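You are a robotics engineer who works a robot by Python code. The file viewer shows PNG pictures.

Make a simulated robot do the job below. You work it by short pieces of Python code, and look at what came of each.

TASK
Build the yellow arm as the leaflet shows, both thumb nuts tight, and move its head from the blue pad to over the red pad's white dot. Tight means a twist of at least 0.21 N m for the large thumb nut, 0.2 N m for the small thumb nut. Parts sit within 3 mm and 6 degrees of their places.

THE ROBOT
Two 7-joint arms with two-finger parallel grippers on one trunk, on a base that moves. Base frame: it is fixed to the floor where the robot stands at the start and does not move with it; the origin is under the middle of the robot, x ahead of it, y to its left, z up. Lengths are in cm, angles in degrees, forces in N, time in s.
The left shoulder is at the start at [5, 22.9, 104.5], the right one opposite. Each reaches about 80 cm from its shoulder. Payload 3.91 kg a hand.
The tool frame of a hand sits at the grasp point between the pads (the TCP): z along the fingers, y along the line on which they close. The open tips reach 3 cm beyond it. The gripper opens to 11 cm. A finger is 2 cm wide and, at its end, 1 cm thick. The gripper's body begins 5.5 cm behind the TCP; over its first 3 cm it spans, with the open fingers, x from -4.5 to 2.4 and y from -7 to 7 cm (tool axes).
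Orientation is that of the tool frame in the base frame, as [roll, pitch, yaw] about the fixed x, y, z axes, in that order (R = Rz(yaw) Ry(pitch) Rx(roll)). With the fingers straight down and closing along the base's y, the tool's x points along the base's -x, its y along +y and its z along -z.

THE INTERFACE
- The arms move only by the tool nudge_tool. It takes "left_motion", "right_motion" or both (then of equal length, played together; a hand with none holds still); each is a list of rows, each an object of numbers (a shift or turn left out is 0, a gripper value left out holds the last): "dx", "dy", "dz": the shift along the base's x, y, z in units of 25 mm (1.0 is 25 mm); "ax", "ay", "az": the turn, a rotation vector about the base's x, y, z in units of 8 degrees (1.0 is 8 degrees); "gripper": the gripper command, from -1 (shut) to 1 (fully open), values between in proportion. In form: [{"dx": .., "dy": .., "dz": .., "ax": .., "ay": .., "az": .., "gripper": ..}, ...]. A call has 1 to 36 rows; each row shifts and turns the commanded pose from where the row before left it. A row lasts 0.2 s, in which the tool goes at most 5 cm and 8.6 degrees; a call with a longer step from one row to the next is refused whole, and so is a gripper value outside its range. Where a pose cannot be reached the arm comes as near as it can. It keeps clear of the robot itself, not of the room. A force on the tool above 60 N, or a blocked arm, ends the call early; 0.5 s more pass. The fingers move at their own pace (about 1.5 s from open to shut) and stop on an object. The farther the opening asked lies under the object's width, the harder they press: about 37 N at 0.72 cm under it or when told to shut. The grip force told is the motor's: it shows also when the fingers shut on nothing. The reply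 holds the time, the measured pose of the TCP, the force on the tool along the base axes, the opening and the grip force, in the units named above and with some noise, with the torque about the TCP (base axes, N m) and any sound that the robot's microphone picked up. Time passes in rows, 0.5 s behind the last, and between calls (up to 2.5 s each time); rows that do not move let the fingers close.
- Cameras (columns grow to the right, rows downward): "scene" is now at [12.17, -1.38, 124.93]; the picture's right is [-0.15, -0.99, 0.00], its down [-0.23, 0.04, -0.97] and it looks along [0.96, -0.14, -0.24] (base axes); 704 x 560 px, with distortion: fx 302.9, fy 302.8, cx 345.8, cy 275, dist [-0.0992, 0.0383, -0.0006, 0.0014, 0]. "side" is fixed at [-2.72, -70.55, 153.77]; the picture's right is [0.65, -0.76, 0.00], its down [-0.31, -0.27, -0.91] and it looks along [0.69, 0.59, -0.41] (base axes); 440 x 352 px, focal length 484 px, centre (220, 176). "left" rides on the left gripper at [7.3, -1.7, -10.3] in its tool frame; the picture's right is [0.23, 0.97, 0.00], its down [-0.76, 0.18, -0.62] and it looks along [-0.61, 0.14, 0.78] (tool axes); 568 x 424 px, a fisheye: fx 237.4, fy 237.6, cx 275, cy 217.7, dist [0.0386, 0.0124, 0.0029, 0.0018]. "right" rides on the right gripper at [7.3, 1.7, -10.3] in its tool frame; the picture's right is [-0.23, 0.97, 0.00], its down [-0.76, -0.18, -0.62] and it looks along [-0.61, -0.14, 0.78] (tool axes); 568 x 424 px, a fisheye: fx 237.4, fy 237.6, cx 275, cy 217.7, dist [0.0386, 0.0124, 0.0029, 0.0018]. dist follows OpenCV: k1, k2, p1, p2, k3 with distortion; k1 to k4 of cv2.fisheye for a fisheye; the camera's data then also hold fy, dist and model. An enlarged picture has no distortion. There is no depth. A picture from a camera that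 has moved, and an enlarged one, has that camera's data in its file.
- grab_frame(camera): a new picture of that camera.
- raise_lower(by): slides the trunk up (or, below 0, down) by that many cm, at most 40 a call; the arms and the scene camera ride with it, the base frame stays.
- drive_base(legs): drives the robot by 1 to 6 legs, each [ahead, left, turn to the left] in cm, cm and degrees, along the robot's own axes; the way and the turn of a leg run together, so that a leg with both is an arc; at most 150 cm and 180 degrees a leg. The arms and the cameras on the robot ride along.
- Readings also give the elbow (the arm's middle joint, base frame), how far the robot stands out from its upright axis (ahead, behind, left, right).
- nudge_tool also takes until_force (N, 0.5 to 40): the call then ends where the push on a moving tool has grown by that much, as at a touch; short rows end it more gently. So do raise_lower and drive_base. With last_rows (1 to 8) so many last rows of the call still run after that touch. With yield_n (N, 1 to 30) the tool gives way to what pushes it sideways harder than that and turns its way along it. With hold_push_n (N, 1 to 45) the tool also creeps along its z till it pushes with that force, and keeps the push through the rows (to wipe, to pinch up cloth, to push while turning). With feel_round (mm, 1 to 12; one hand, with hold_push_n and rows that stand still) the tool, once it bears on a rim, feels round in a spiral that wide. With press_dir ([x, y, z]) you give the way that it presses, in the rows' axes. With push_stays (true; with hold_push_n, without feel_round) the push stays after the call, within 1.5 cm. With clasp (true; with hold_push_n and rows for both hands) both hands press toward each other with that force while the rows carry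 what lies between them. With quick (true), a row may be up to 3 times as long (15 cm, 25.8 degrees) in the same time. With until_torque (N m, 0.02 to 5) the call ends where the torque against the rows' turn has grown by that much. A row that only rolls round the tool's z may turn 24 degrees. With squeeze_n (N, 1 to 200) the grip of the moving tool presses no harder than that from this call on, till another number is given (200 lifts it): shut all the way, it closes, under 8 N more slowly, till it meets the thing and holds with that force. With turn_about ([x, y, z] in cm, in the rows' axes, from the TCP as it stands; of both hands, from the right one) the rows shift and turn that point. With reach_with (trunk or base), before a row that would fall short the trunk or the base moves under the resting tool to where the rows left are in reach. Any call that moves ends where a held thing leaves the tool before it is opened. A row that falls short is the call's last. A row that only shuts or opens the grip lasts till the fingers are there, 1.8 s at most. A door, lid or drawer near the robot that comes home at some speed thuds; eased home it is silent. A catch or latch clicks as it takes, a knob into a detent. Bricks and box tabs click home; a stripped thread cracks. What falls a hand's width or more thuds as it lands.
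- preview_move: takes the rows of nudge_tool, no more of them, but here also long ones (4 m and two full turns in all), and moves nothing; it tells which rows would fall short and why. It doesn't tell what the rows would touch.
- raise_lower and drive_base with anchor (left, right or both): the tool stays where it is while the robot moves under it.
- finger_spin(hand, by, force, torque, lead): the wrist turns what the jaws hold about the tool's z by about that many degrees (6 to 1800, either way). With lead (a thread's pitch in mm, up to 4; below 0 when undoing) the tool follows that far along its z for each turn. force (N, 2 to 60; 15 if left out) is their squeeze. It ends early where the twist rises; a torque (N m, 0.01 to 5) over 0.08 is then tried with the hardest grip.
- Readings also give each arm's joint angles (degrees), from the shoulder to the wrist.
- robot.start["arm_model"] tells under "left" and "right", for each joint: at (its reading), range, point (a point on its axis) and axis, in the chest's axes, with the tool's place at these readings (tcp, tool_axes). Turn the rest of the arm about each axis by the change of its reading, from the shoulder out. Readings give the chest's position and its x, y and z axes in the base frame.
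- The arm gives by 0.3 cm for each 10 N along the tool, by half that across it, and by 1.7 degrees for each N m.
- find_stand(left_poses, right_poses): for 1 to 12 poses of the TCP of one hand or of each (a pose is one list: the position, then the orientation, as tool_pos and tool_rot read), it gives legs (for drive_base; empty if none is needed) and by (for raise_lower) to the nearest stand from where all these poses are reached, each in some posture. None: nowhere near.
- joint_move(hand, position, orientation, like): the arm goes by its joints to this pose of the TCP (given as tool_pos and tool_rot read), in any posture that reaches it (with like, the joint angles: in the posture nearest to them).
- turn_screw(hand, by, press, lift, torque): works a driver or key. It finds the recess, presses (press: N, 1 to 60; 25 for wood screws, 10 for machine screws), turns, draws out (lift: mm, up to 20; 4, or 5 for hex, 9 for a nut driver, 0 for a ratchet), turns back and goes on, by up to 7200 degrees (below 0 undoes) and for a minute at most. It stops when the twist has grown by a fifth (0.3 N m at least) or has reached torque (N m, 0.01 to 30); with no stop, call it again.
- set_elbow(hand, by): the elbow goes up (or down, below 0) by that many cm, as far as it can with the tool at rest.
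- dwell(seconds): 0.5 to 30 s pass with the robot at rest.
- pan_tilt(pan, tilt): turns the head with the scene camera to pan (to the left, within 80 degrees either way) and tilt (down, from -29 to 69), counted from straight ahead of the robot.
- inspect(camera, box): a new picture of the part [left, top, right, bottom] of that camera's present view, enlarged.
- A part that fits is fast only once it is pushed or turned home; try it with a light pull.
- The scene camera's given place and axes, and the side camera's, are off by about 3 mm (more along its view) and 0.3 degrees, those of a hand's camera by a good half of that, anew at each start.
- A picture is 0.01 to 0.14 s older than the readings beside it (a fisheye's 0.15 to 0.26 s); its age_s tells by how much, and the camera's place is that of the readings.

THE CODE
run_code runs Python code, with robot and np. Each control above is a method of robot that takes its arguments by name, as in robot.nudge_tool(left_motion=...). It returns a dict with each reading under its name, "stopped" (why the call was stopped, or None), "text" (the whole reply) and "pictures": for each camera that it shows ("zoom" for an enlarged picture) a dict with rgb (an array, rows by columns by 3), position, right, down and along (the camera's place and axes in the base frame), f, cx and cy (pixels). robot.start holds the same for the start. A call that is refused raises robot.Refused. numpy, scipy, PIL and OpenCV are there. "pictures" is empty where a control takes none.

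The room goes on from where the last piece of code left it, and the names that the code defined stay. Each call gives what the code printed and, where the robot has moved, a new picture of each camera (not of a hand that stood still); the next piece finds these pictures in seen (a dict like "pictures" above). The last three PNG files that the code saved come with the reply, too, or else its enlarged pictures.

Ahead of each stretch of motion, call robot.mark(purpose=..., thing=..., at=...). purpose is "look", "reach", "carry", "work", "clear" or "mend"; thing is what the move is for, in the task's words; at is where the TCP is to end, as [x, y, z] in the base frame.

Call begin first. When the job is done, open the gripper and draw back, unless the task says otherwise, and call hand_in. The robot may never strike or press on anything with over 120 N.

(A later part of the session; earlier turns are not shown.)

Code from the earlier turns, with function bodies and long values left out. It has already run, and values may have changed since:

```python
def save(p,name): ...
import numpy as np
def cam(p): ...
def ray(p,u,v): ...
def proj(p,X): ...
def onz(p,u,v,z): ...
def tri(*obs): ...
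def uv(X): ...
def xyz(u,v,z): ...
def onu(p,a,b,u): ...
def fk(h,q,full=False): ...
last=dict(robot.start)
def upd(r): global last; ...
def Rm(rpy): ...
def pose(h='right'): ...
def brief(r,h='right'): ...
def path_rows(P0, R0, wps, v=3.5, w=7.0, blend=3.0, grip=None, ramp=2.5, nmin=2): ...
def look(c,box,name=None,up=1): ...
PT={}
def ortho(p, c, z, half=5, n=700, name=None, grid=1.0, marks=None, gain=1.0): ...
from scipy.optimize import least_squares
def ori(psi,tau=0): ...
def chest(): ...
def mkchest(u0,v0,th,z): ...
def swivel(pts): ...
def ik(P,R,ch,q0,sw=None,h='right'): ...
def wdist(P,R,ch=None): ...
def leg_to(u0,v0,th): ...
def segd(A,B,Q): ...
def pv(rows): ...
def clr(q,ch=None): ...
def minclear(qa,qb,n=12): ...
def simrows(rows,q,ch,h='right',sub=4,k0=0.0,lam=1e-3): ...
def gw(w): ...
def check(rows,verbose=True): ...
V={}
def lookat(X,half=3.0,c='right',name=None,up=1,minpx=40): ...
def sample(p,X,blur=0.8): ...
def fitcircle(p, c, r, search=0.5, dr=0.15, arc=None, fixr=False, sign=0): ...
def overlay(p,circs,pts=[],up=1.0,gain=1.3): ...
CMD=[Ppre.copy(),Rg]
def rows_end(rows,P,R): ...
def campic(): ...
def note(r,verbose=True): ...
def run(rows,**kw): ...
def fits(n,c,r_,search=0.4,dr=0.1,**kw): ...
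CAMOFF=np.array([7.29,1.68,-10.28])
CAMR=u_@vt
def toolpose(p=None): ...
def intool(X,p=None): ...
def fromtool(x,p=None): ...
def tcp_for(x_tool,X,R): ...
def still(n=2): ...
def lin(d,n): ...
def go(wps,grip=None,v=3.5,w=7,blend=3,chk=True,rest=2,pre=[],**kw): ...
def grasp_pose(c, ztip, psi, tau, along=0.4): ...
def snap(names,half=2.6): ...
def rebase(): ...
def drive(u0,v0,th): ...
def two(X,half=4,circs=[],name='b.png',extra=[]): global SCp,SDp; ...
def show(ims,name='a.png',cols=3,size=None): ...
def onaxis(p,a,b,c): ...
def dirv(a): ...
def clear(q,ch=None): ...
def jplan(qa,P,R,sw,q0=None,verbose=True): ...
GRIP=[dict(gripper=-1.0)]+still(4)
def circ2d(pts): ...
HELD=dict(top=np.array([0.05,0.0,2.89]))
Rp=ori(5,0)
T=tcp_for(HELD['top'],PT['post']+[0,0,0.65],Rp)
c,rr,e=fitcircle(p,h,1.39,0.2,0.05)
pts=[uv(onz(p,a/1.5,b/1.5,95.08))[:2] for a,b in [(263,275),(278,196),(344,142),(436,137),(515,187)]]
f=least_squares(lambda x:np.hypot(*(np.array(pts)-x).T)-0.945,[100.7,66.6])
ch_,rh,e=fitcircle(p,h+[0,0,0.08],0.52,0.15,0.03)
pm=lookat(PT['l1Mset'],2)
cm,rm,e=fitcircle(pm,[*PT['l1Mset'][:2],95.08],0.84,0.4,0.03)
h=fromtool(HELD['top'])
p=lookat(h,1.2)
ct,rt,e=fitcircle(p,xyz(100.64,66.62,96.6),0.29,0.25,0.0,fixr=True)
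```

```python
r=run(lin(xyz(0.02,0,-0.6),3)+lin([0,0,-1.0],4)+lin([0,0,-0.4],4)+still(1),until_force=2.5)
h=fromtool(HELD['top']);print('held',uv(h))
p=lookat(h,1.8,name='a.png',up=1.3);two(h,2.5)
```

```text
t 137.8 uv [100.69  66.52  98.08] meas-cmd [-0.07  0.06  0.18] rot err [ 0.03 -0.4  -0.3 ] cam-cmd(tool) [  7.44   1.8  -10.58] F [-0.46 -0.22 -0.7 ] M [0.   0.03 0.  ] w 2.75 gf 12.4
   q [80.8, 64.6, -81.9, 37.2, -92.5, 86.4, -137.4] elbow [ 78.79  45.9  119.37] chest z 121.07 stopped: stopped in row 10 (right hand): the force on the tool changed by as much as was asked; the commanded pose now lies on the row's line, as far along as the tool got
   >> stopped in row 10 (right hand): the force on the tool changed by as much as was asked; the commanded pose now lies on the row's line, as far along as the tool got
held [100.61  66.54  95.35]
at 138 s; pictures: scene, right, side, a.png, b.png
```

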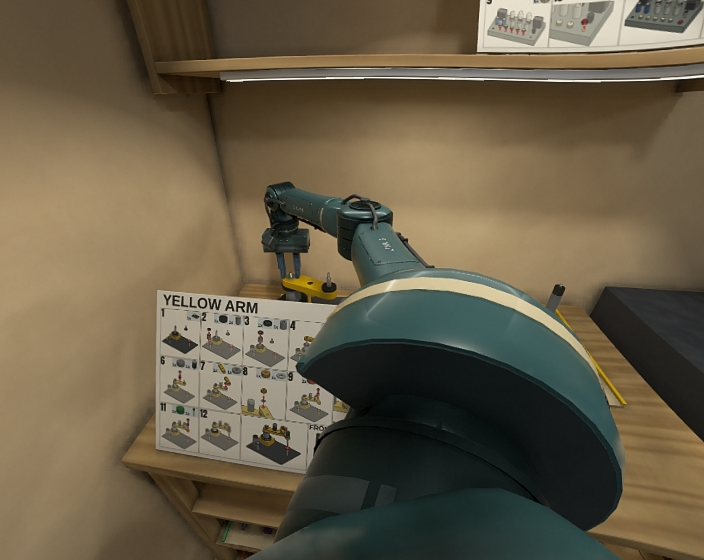

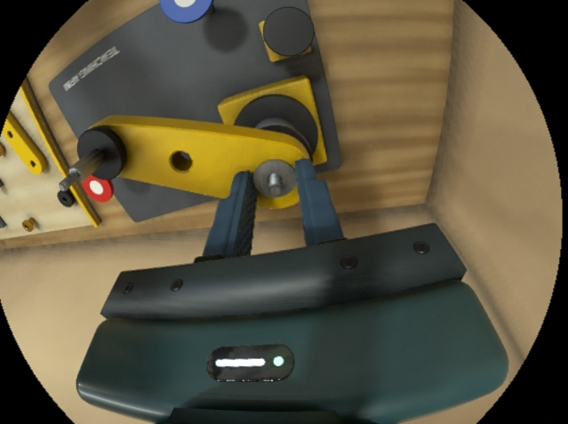

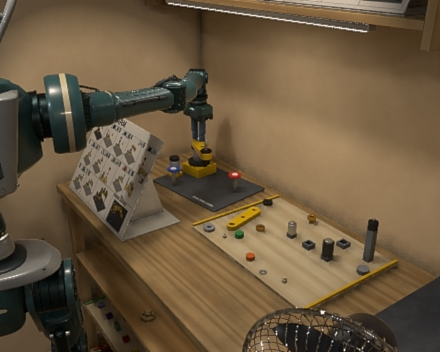

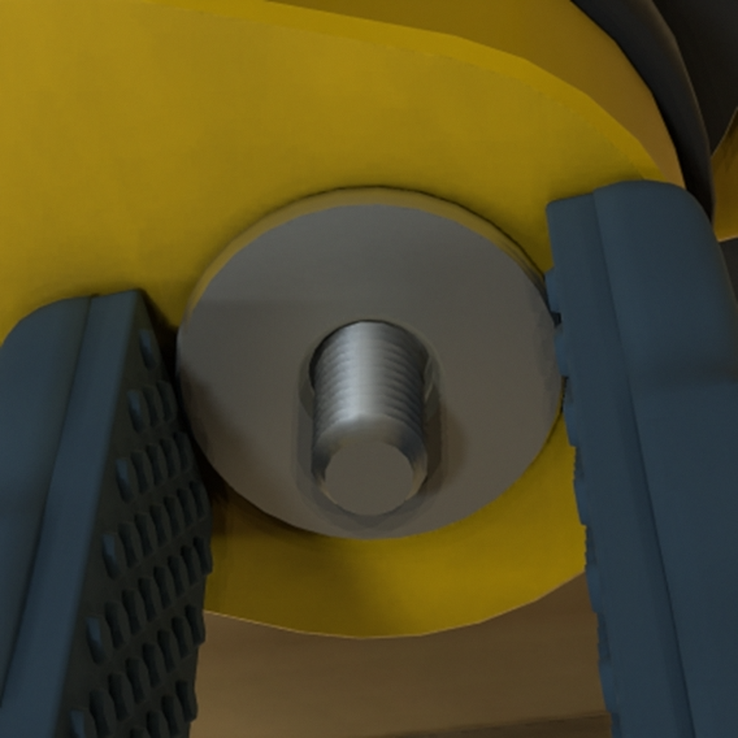

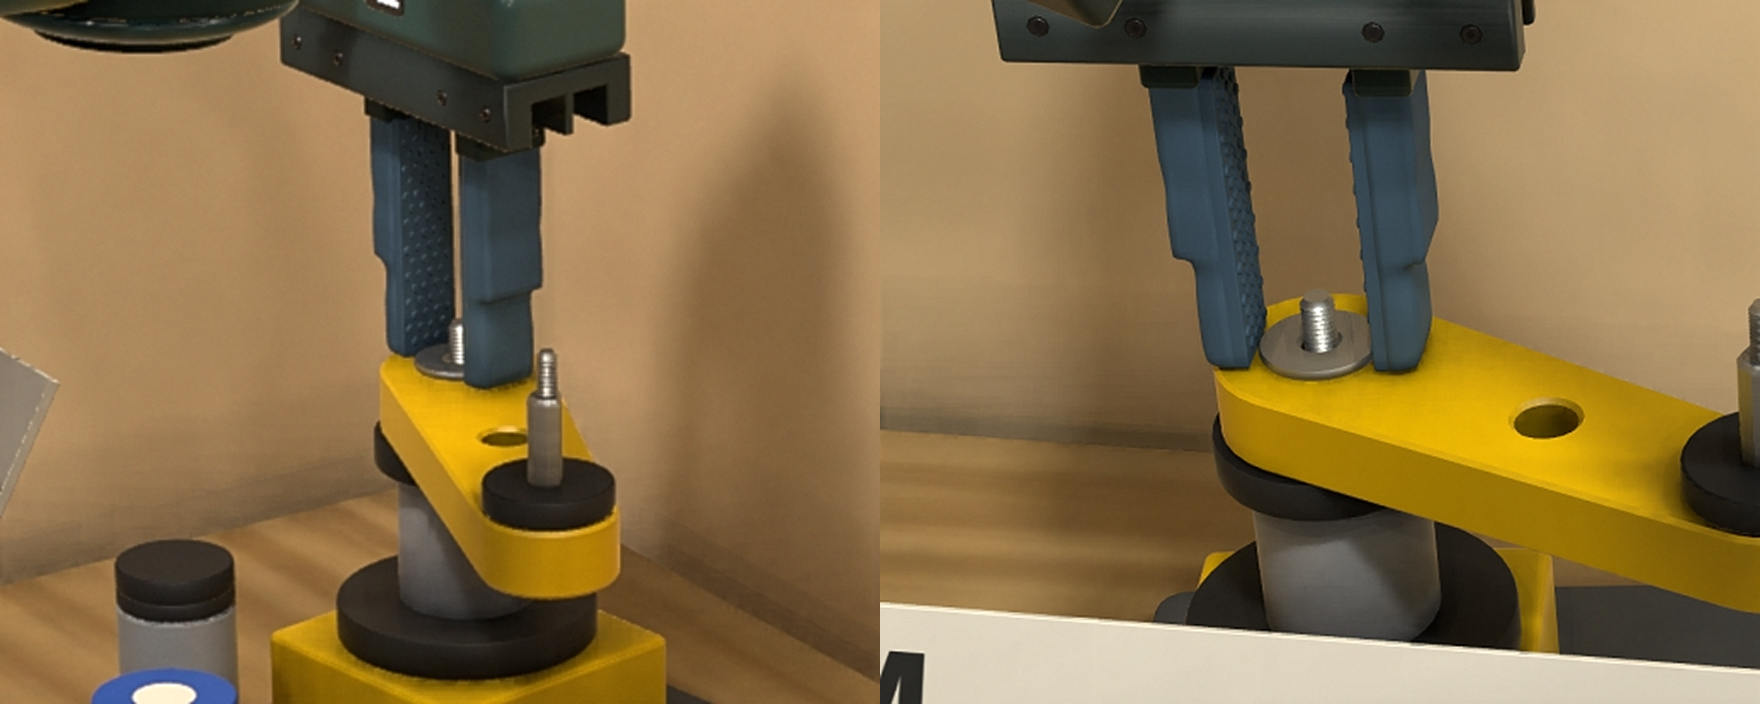

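```python
CMD[0]=(toolpose()[0]+pose()[0])/2;ZLINK=CMD[0][2];print(uv(CMD[0]))
PT['nutL']=xyz(104.35,32.6,84.3)
Rg=ori(-90,0);G=PT['nutL'].copy();G[2]=86.35
robot.mark(purpose='clear',thing='large washer',at=list(CMD[0]+[0,0,4]))
robot.mark(purpose='reach',thing='large thumb nut',at=list(G))
r=go([(CMD[0]+[0,0,5],None),(xyz(104,50,102),ori(-45,0)),(G+xyz(0,1,8.5),ori(-86,0)),(G+[0,0,4],Rg)],pre=lin([0,0,0.08],1)+[dict(gripper=gw(4.4))]+still(2),blend=3,squeeze_n=200)
V['nutL']=[lookat(PT['nutL'],2.2)]
show([overlay(V['nutL'][0],[]),ortho(V['nutL'][0],PT['nutL'],84.3,2.2,568,gain=1.5),overlay(lookat(PT['nutL'],2,c='side'),[])])
print(snap(['l2D','l2M','l2E','bush']))
```

```text
[100.67  66.53  98.16]
rows 25 clear {'leaf': 4.6, 'wall': 2.6, 'left': 11.2, 'shelf': 12.6} maxerr 0.0 q end [  77.  101. -114.   49.  -63.   65.  -73.]
preview: every row is in reach
t 143.1 uv [104.46  32.51  90.34] meas-cmd [ 0.11 -0.09 -0.01] rot err [-0.1 -0.1  0.1] cam-cmd(tool) [  7.21   1.67 -10.29] F [ 1.14 -0.44 -0.3 ] M [-0.01  0.03  0.01] w 4.42 gf 0.0
   q [71.8, 100.6, -110.5, 48.9, -60.1, 64.6, -74.2] elbow [ 77.36  26.66 121.41] chest z 120.8 stopped: None
['l2D', 'l2M', 'l2E']
at 143 s; pictures: scene, right, side, a.png
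```

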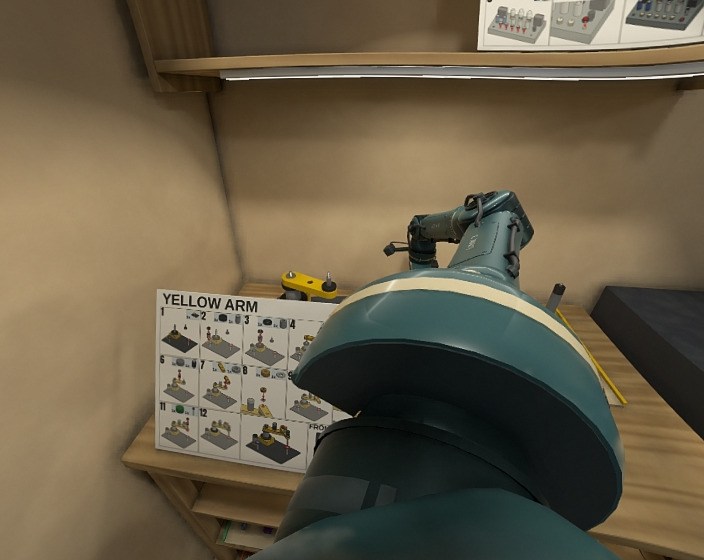

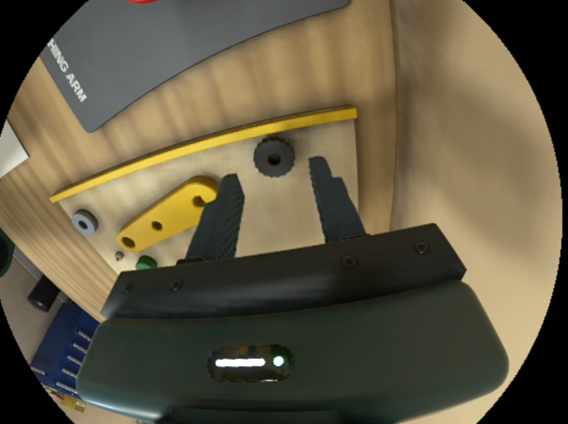

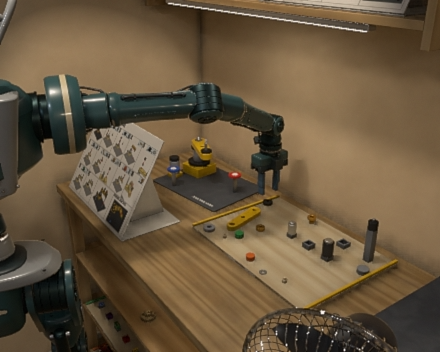

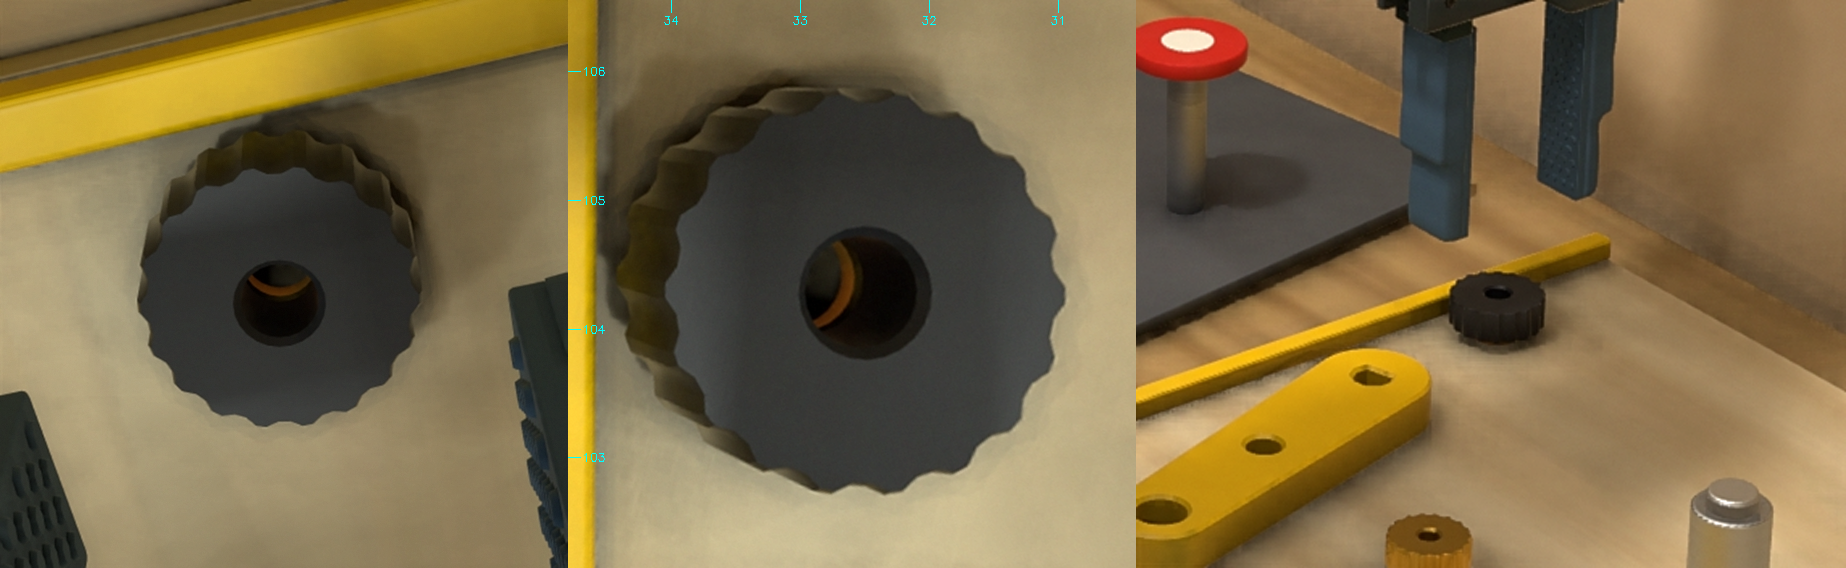

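```python
def cmdpic(p):
    # the same picture, placed by the commanded pose instead of the noisy reading
    q=dict(p);Tm=CMD[1].as_matrix();M=Tm@CAMR
    q['position']=CMD[0]+Tm@CAMOFF;q['right'],q['down'],q['along']=M.T;return q
def lookc(X,half=2.5,**kw): return cmdpic(lookat(X,half,**kw))
def fromcmd(x): return CMD[0]+CMD[1].apply(np.array(x))
def incmd(X): return CMD[1].inv().apply(np.array(X)-CMD[0])
V['nutL']=[cmdpic(V['nutL'][0])]
c,rr,e=fitcircle(V['nutL'][0],PT['nutL'],0.51,0.4,0.03);print(uv(c),rr)
G=c.copy();G[2]=86.27
r=go([(G,Rg)],v=1.6,chk=False)
V['nutL'].append(lookc(c,2.2))
show(fits('nutL',c,0.51,0.25,0.03))
```

```text
[104.27  32.59  84.3 ] 0.5117991418832593
t 144.8 uv [104.23  32.66  86.29] meas-cmd [-0.03  0.07  0.02] rot err [-0.1 -0.1  0.2] cam-cmd(tool) [  7.18   1.74 -10.35] F [1.12 0.07 0.4 ] M [-0.   -0.02  0.02] w 4.42 gf 0.1
   q [70.2, 94.7, -122.9, 44.1, -45.8, 57.8, -79.7] elbow [ 78.39  29.32 120.07] chest z 120.8 stopped: None
  nutL [104.27  32.59  84.3 ] 0.512 0.002
  nutL [104.2   32.52  84.3 ] 0.499 0.006
  tri [104.29  32.81  84.79] [0.03, 0.03]
at 145 s; pictures: scene, right, side, a.png
```

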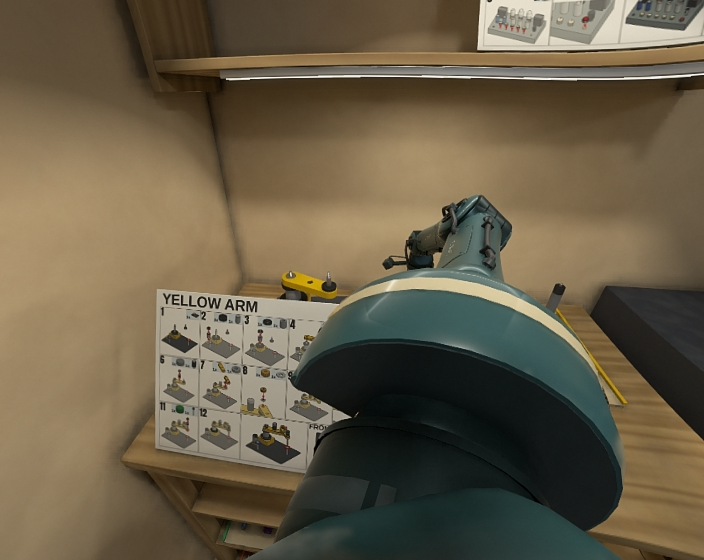

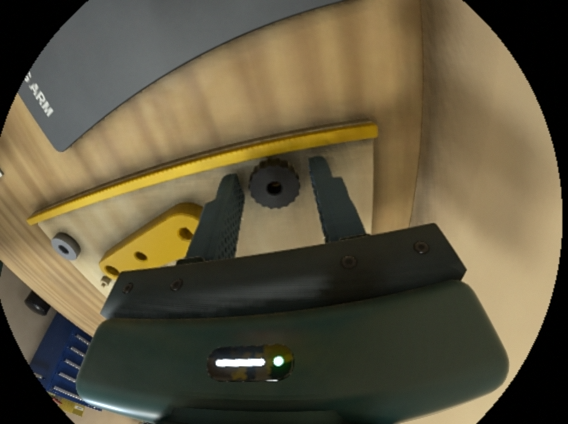

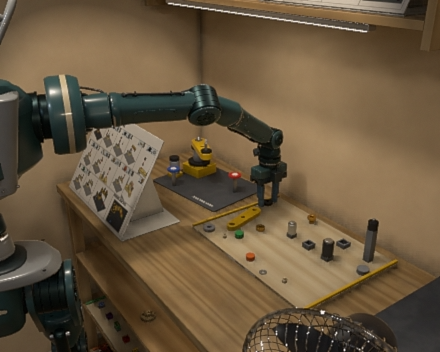

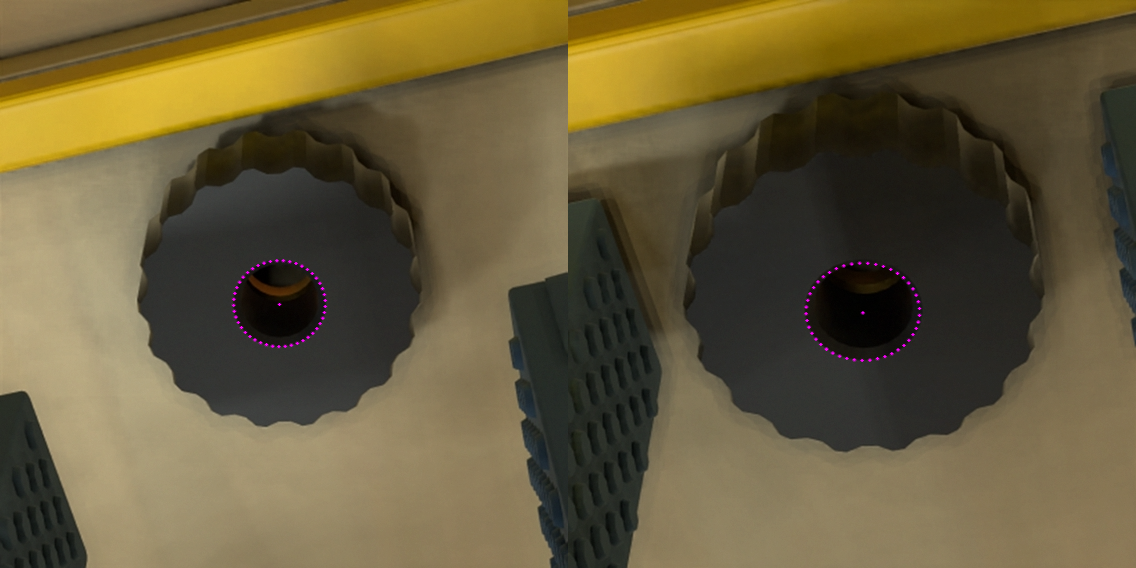

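```python
r=run(lin(xyz(-0.06,-0.03,0),1)+GRIP)
p=lookc(c,2.2);c1,rr,e=fitcircle(p,xyz(104.2,32.52,84.35),0.505,0.25,0.02);print(uv(c1),rr,incmd(c1))
HELD=dict(top=incmd(c1))
Rp=ori(-90,0);PT['post']=xyz(100.68,66.56,96.6)
T=tcp_for(HELD['top'],PT['post']+[0,0,1.45+0.8],Rp)
robot.mark(purpose='carry',thing='large thumb nut',at=list(T-[0,0,1]))
assert last['right_width']>2.5
r=go([(CMD[0]+[0,0,7],None),(xyz(103.5,50,102.5),None),(T+[0,0,1.5],Rp),(T,Rp)],blend=3,chk=2,v=3.0)
h=fromcmd(HELD['top'])
p=lookc(h-[0,0,1.5],2.6);print(uv(h))
cw,rw,e=fitcircle(p,xyz(100.68,66.56,95.3),1.38,0.4,0.0,arc=[(20,150)],fixr=True);print('washer',uv(cw))
show([overlay(p,[(h,0.505),(cw,rw)],up=1.5,gain=1.6)]);two(PT['post'],2.5)
```

```text
t 146.3 uv [104.14  32.44  86.38] meas-cmd [-0.07 -0.12  0.11] rot err [-0.1 -0.1  0.1] cam-cmd(tool) [  7.23   1.71 -10.42] F [0.05 0.63 0.9 ] M [ 0.02  0.   -0.01] w 3.09 gf 36.8
   q [70.2, 95.1, -122.6, 44.6, -46.4, 57.7, -79.3] elbow [ 78.27  29.19 120.12] chest z 120.8 stopped: None
[104.21  32.6   84.35] 0.4993360855764021 [0.04 0.01 1.92]
rows 20 clear {'leaf': 4.7, 'wall': 2.6, 'left': 8.8, 'shelf': 13.0} maxerr 0.0 q end [ 81.  64. -73.  37. -99.  92. -43.]
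preview: every row is in reach
t 150.4 uv [100.62  66.53 100.81] meas-cmd [-0.05  0.01  0.04] rot err [-0.1 -0.1  0.1] cam-cmd(tool) [  7.26   1.59 -10.28] F [0.53 1.16 0.  ] M [-0.02 -0.    0.  ] w 3.06 gf 36.8
   q [79.6, 64.1, -72.0, 36.6, -99.7, 91.5, -43.4] elbow [ 78.9   46.21 119.13] chest z 121.49 stopped: None
[100.68  66.56  98.85]
washer [100.68  66.63  95.3 ]
at 150 s; pictures: scene, right, side, a.png, b.png
```

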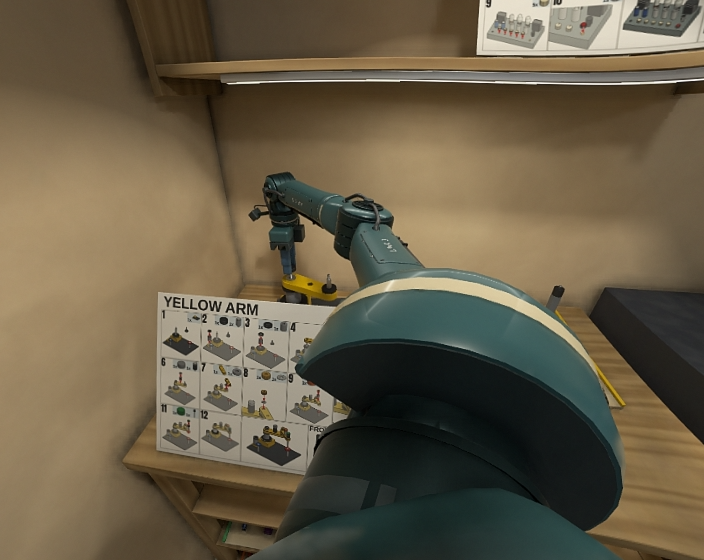

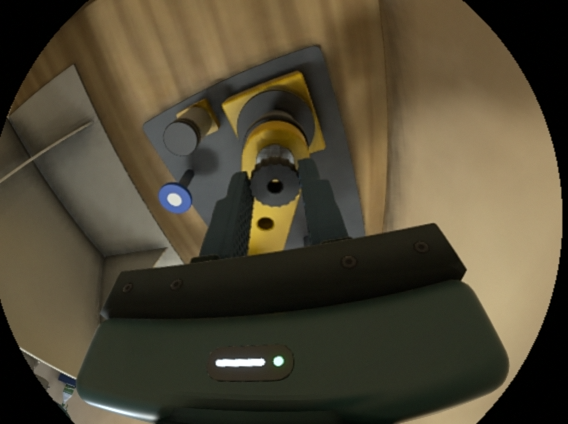

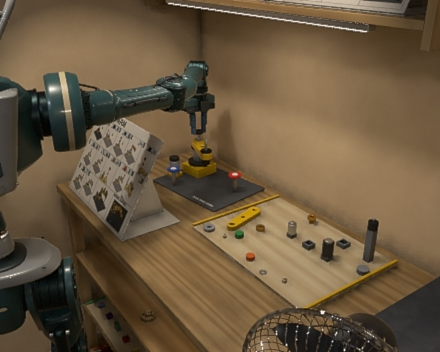

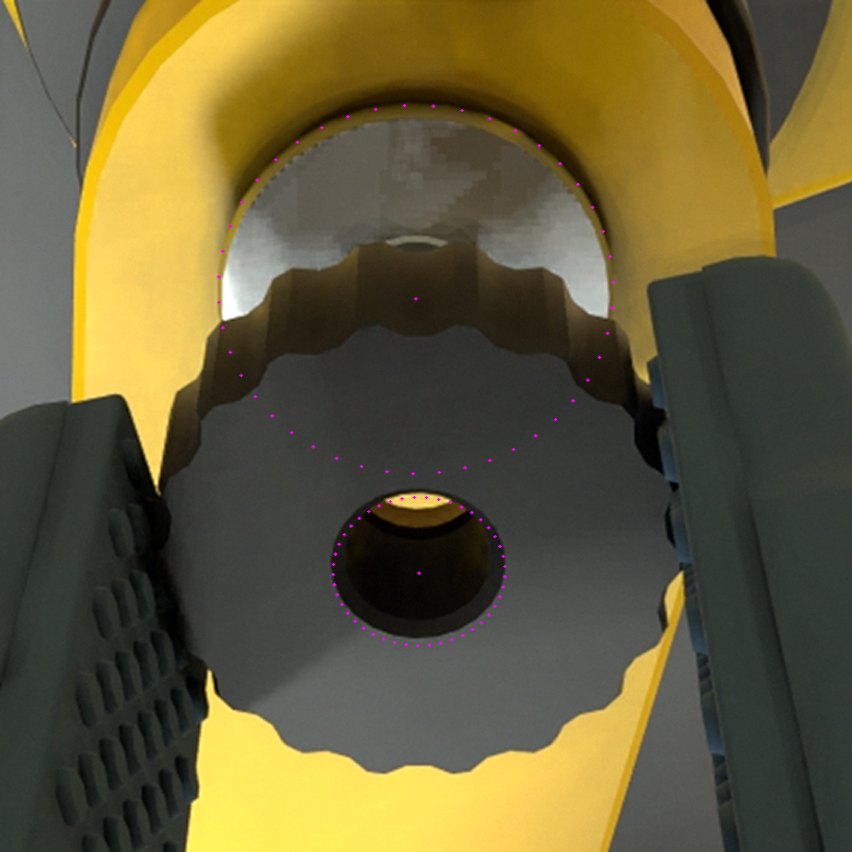

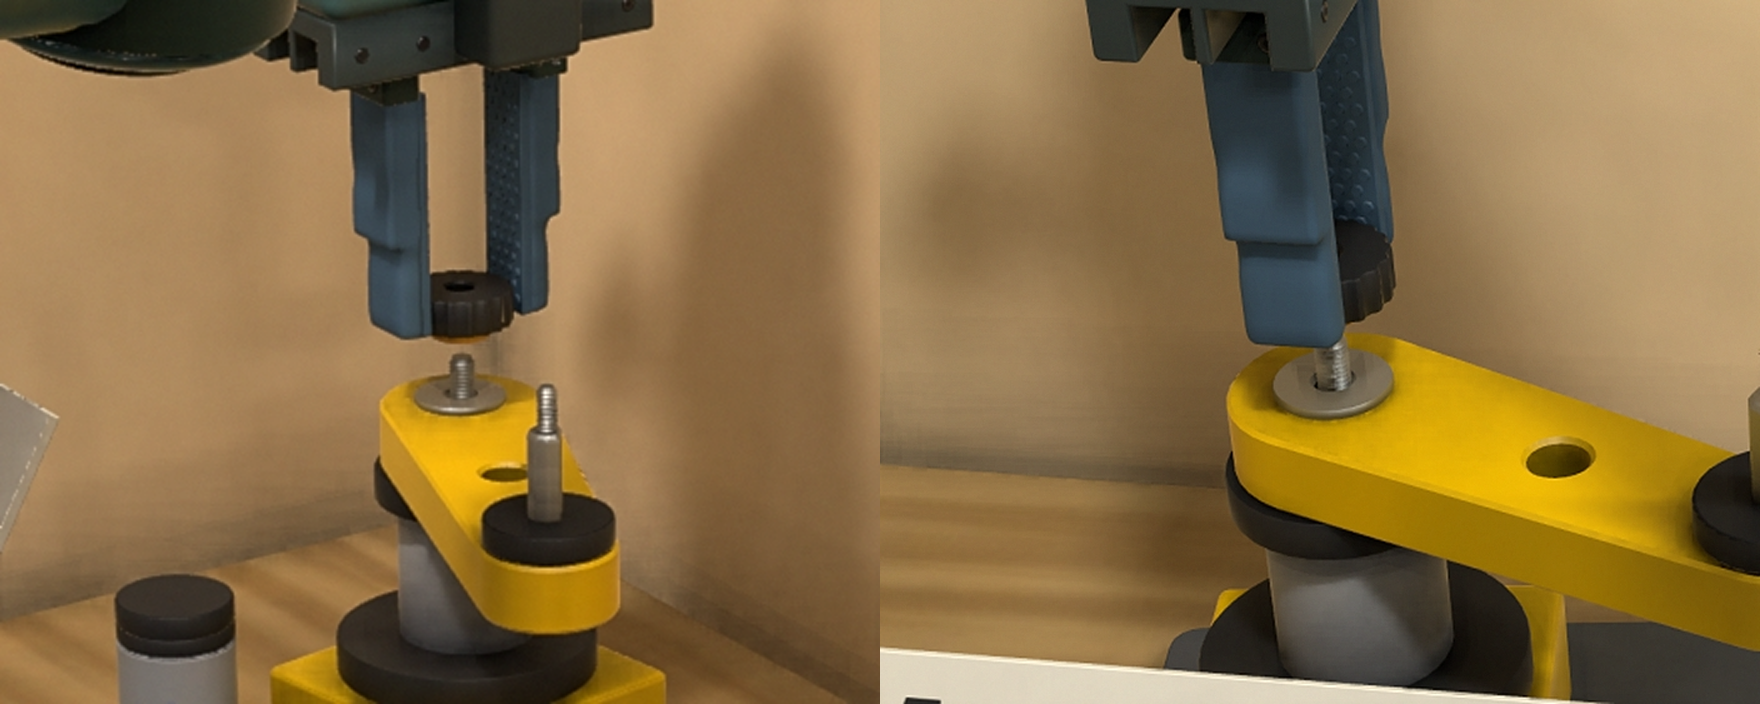

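```python
c1,rr,e=fitcircle(p,h,0.505,0.2,0.02);HELD['top']=incmd(c1);print(HELD,uv(c1))
z0=CMD[0][2]
r=run(lin(xyz(0,-0.02,-0.5),2)+lin([0,0,-0.9],9),until_force=3)
print('sank',z0-toolpose()[0][2],z0-pose()[0][2])
two(PT['post'],2.5)
```

```text
{'top': array([0.1 , 0.01, 1.92])} [100.69  66.61  98.85]
t 152.7 uv [100.6   66.56  99.88] meas-cmd [-0.07  0.07  0.51] rot err [-0.1 -0.1  0.1] cam-cmd(tool) [  7.28   1.66 -10.84] F [ 0.24 -0.97  0.7 ] M [ 0.02 -0.05  0.01] w 3.06 gf 37.4
   q [78.3, 64.0, -71.9, 36.5, -99.2, 90.4, -43.4] elbow [ 78.59  46.18 119.01] chest z 121.49 stopped: stopped in row 9 (right hand): the force on the tool changed by as much as was asked; the commanded pose now lies on the row's line, as far along as the tool got
   >> stopped in row 9 (right hand): the force on the tool changed by as much as was asked; the commanded pose now lies on the row's line, as far along as the tool got
sank 0.8493113829698729 0.8900000000000006
at 153 s; pictures: scene, right, side, b.png
```

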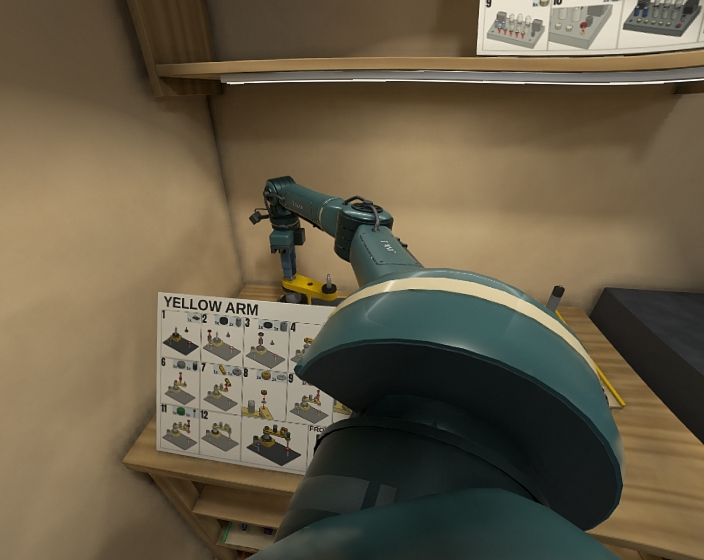

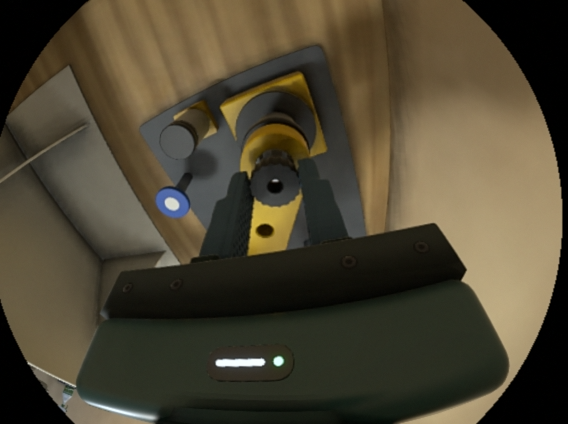

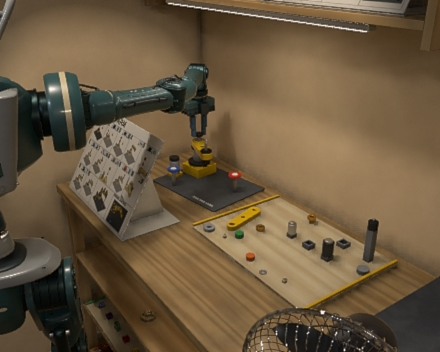

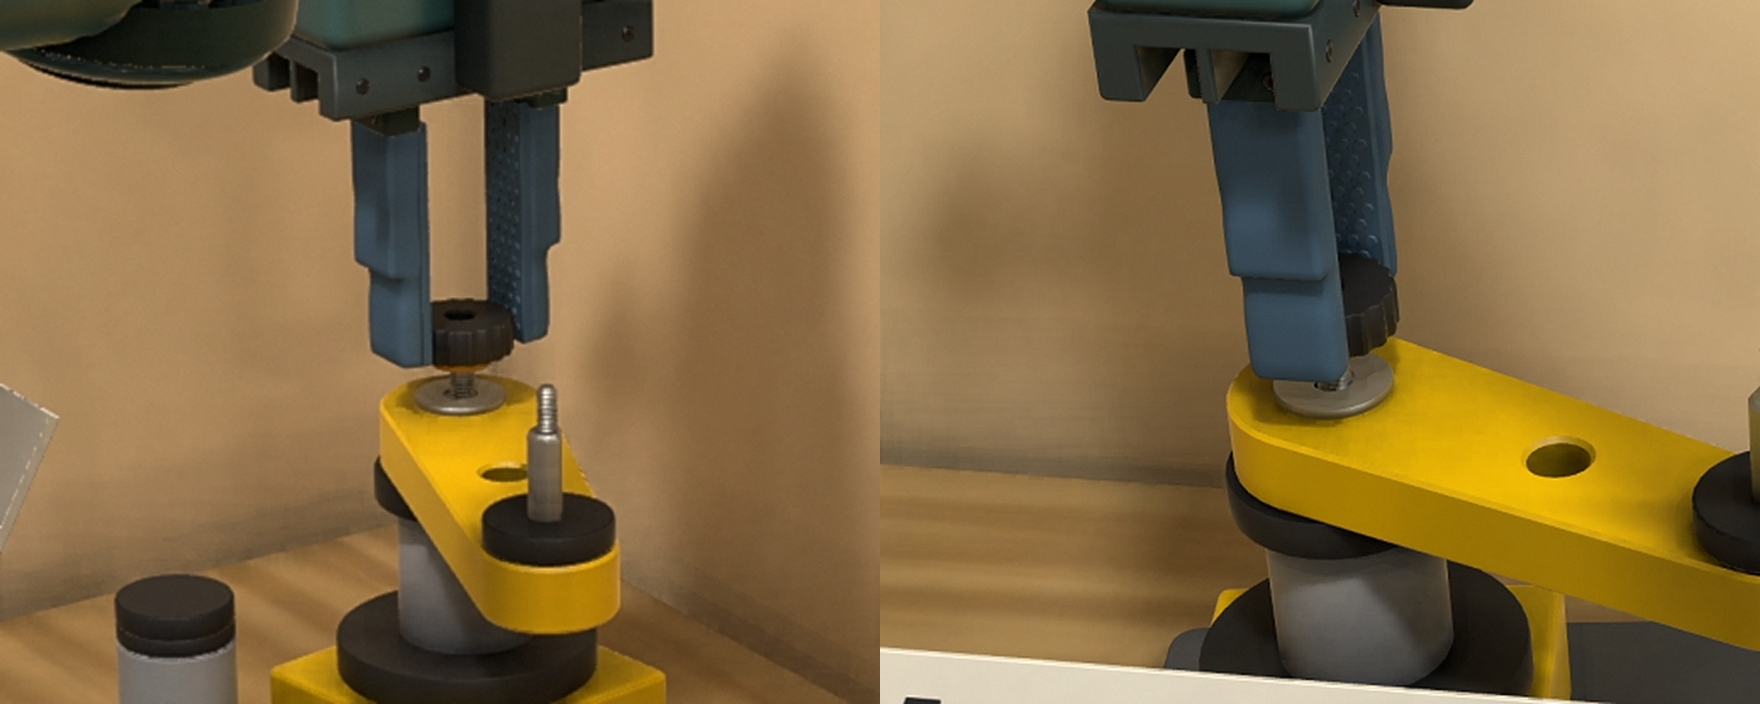

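```python
robot.mark(purpose='work',thing='large thumb nut',at=list(CMD[0]-[0,0,1.2]))
off=CMD[1].apply([0.08,0,0]);zN0=pose()[0][2]
rows=still(2)+[dict(az=-2.0) for _ in range(12)]+still(2)
try:
    r=robot.nudge_tool(right_motion=rows,hold_push_n=4.0,turn_about=[float(x) for x in off])
except robot.Refused as e:
    print(e);rows=still(2)+[dict(az=-1.0) for _ in range(24)]+still(2)
    r=robot.nudge_tool(right_motion=rows,hold_push_n=4.0,turn_about=[float(x) for x in off])
upd(r);CMD[1]=ori(-90-192,0);CMD[0]=pose()[0];note(r)
print('sank',zN0-pose()[0][2])
p=lookat(fromtool(HELD['top']),2.4,name='a.png');two(PT['post'],2.5)
```

```text
t 156.2 uv [100.78  66.49  99.34] meas-cmd [0. 0. 0.] rot err [ 0.15 -0.24 -0.2 ] cam-cmd(tool) [  7.34   1.87 -10.25] F [ 2.06 -1.23  4.5 ] M [-0.14  0.02  0.02] w 3.06 gf 37.2
   q [74.9, 63.5, -65.9, 36.3, -102.4, 90.6, 148.6] elbow [ 78.45  46.16 117.95] chest z 121.53 stopped: None
sank 0.539999999999992
at 156 s; pictures: scene, right, side, a.png, b.png
```

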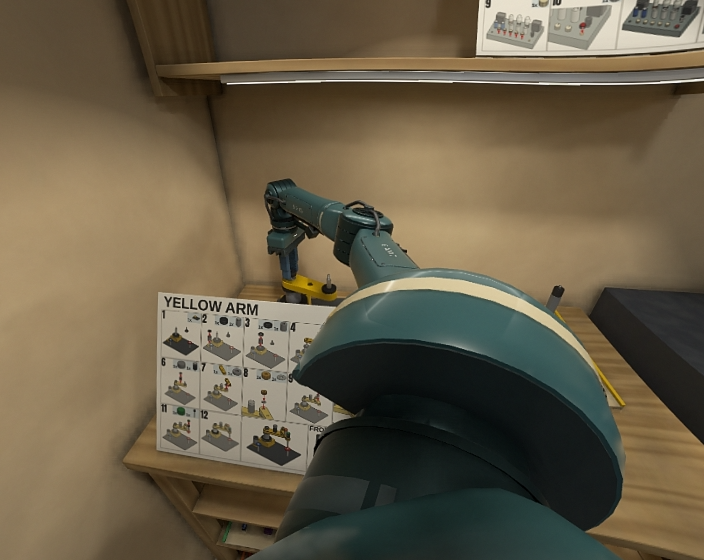

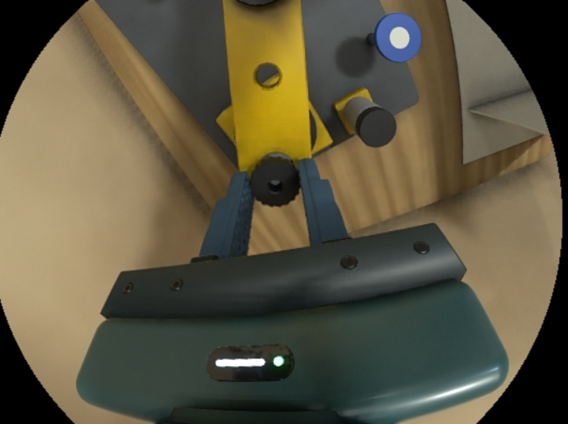

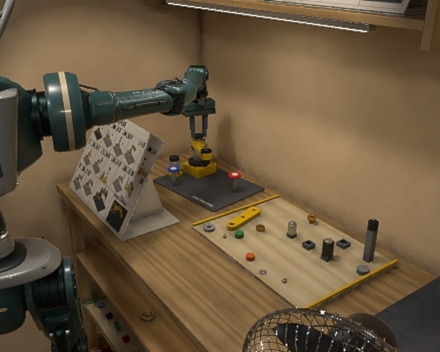

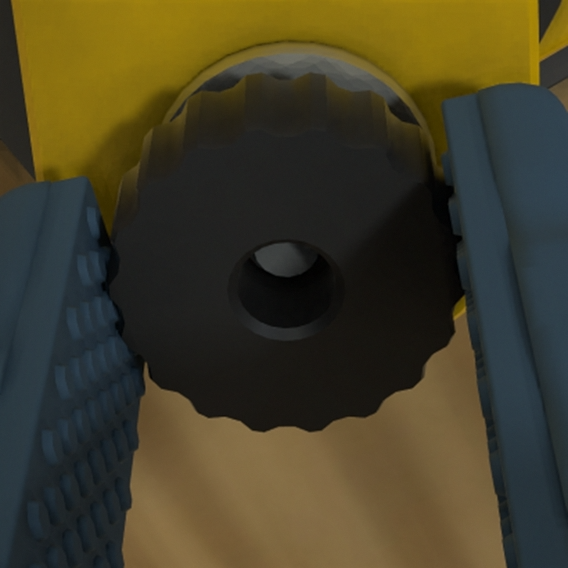

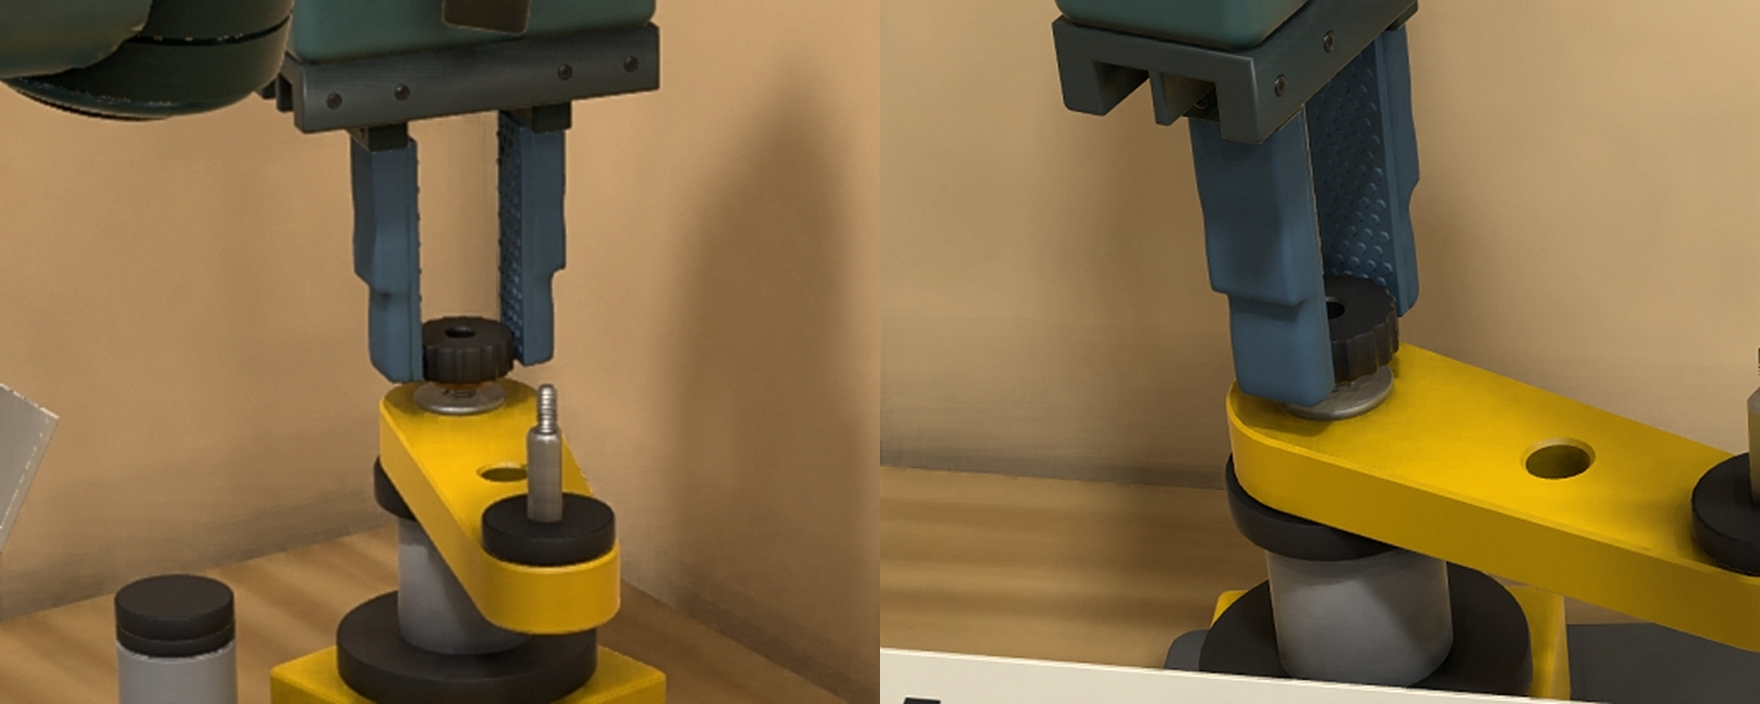

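```python
zA=pose()[0][2]
r=upd(robot.finger_spin(hand='right',by=1080,force=15,torque=0.28,lead=1.25));print(r['text'])
print('sank',zA-pose()[0][2],uv(pose()[0]))
p=lookat(xyz(100.68,66.56,96.8),2.6,name='a.png');two(PT['post'],2.5)
```

```text
clock: 224.6
left_tool_pos: [22.2, 72.23, 105.94]
left_tool_rot: [-179.9, 0.0, -119.0]
left_wrist_force: [0.1, 0.5, 0.8]
left_mean force: [-0.01, 0.05, 0.21]
left_moment: [0.0, -0.02, 0.0]
left_width: 11.02
left_finger_force: 0.0
left_joint angles: [109.2, 83.3, -101.3, 138.6, -82.8, 93.4, -124.7]
left_elbow: [-7.22, 67.12, 122.95]
right_tool_pos: [113.95, 40.06, 98.79]
right_tool_rot: [-179.1, -0.2, -116.8]
right_wrist_force: [0.2, 0.4, 0.1]
right_mean force: [-0.14, -0.21, -0.08]
right_moment: [0.02, -0.01, 0.0]
right_width: 4.83
right_finger_force: 0.0
right_joint angles: [70.4, 62.9, -57.1, 37.4, -108.3, 91.7, 149.3]
right_elbow: [87.37, 25.79, 117.31]
trunk travel left (down, up): [-43.5, 6.8]
robot x, y, heading: [34.34, 32.28, 60.9]
stands out: [50.2, 29.5, 59.7, 71.5]
chest position: [34.13, 32.28, 121.46]
chest axes: [[0.4862, 0.8739, 0.0], [-0.8739, 0.4862, 0.0], [0.0, 0.0, 1.0]]
head pan, tilt: [-67.9, 32.0]
fingers rolled: 1080.0
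strokes: 7
sank 0.5499999999999972 [100.76  66.61  98.79]
at 225 s; pictures: scene, right, side, a.png, b.png
```

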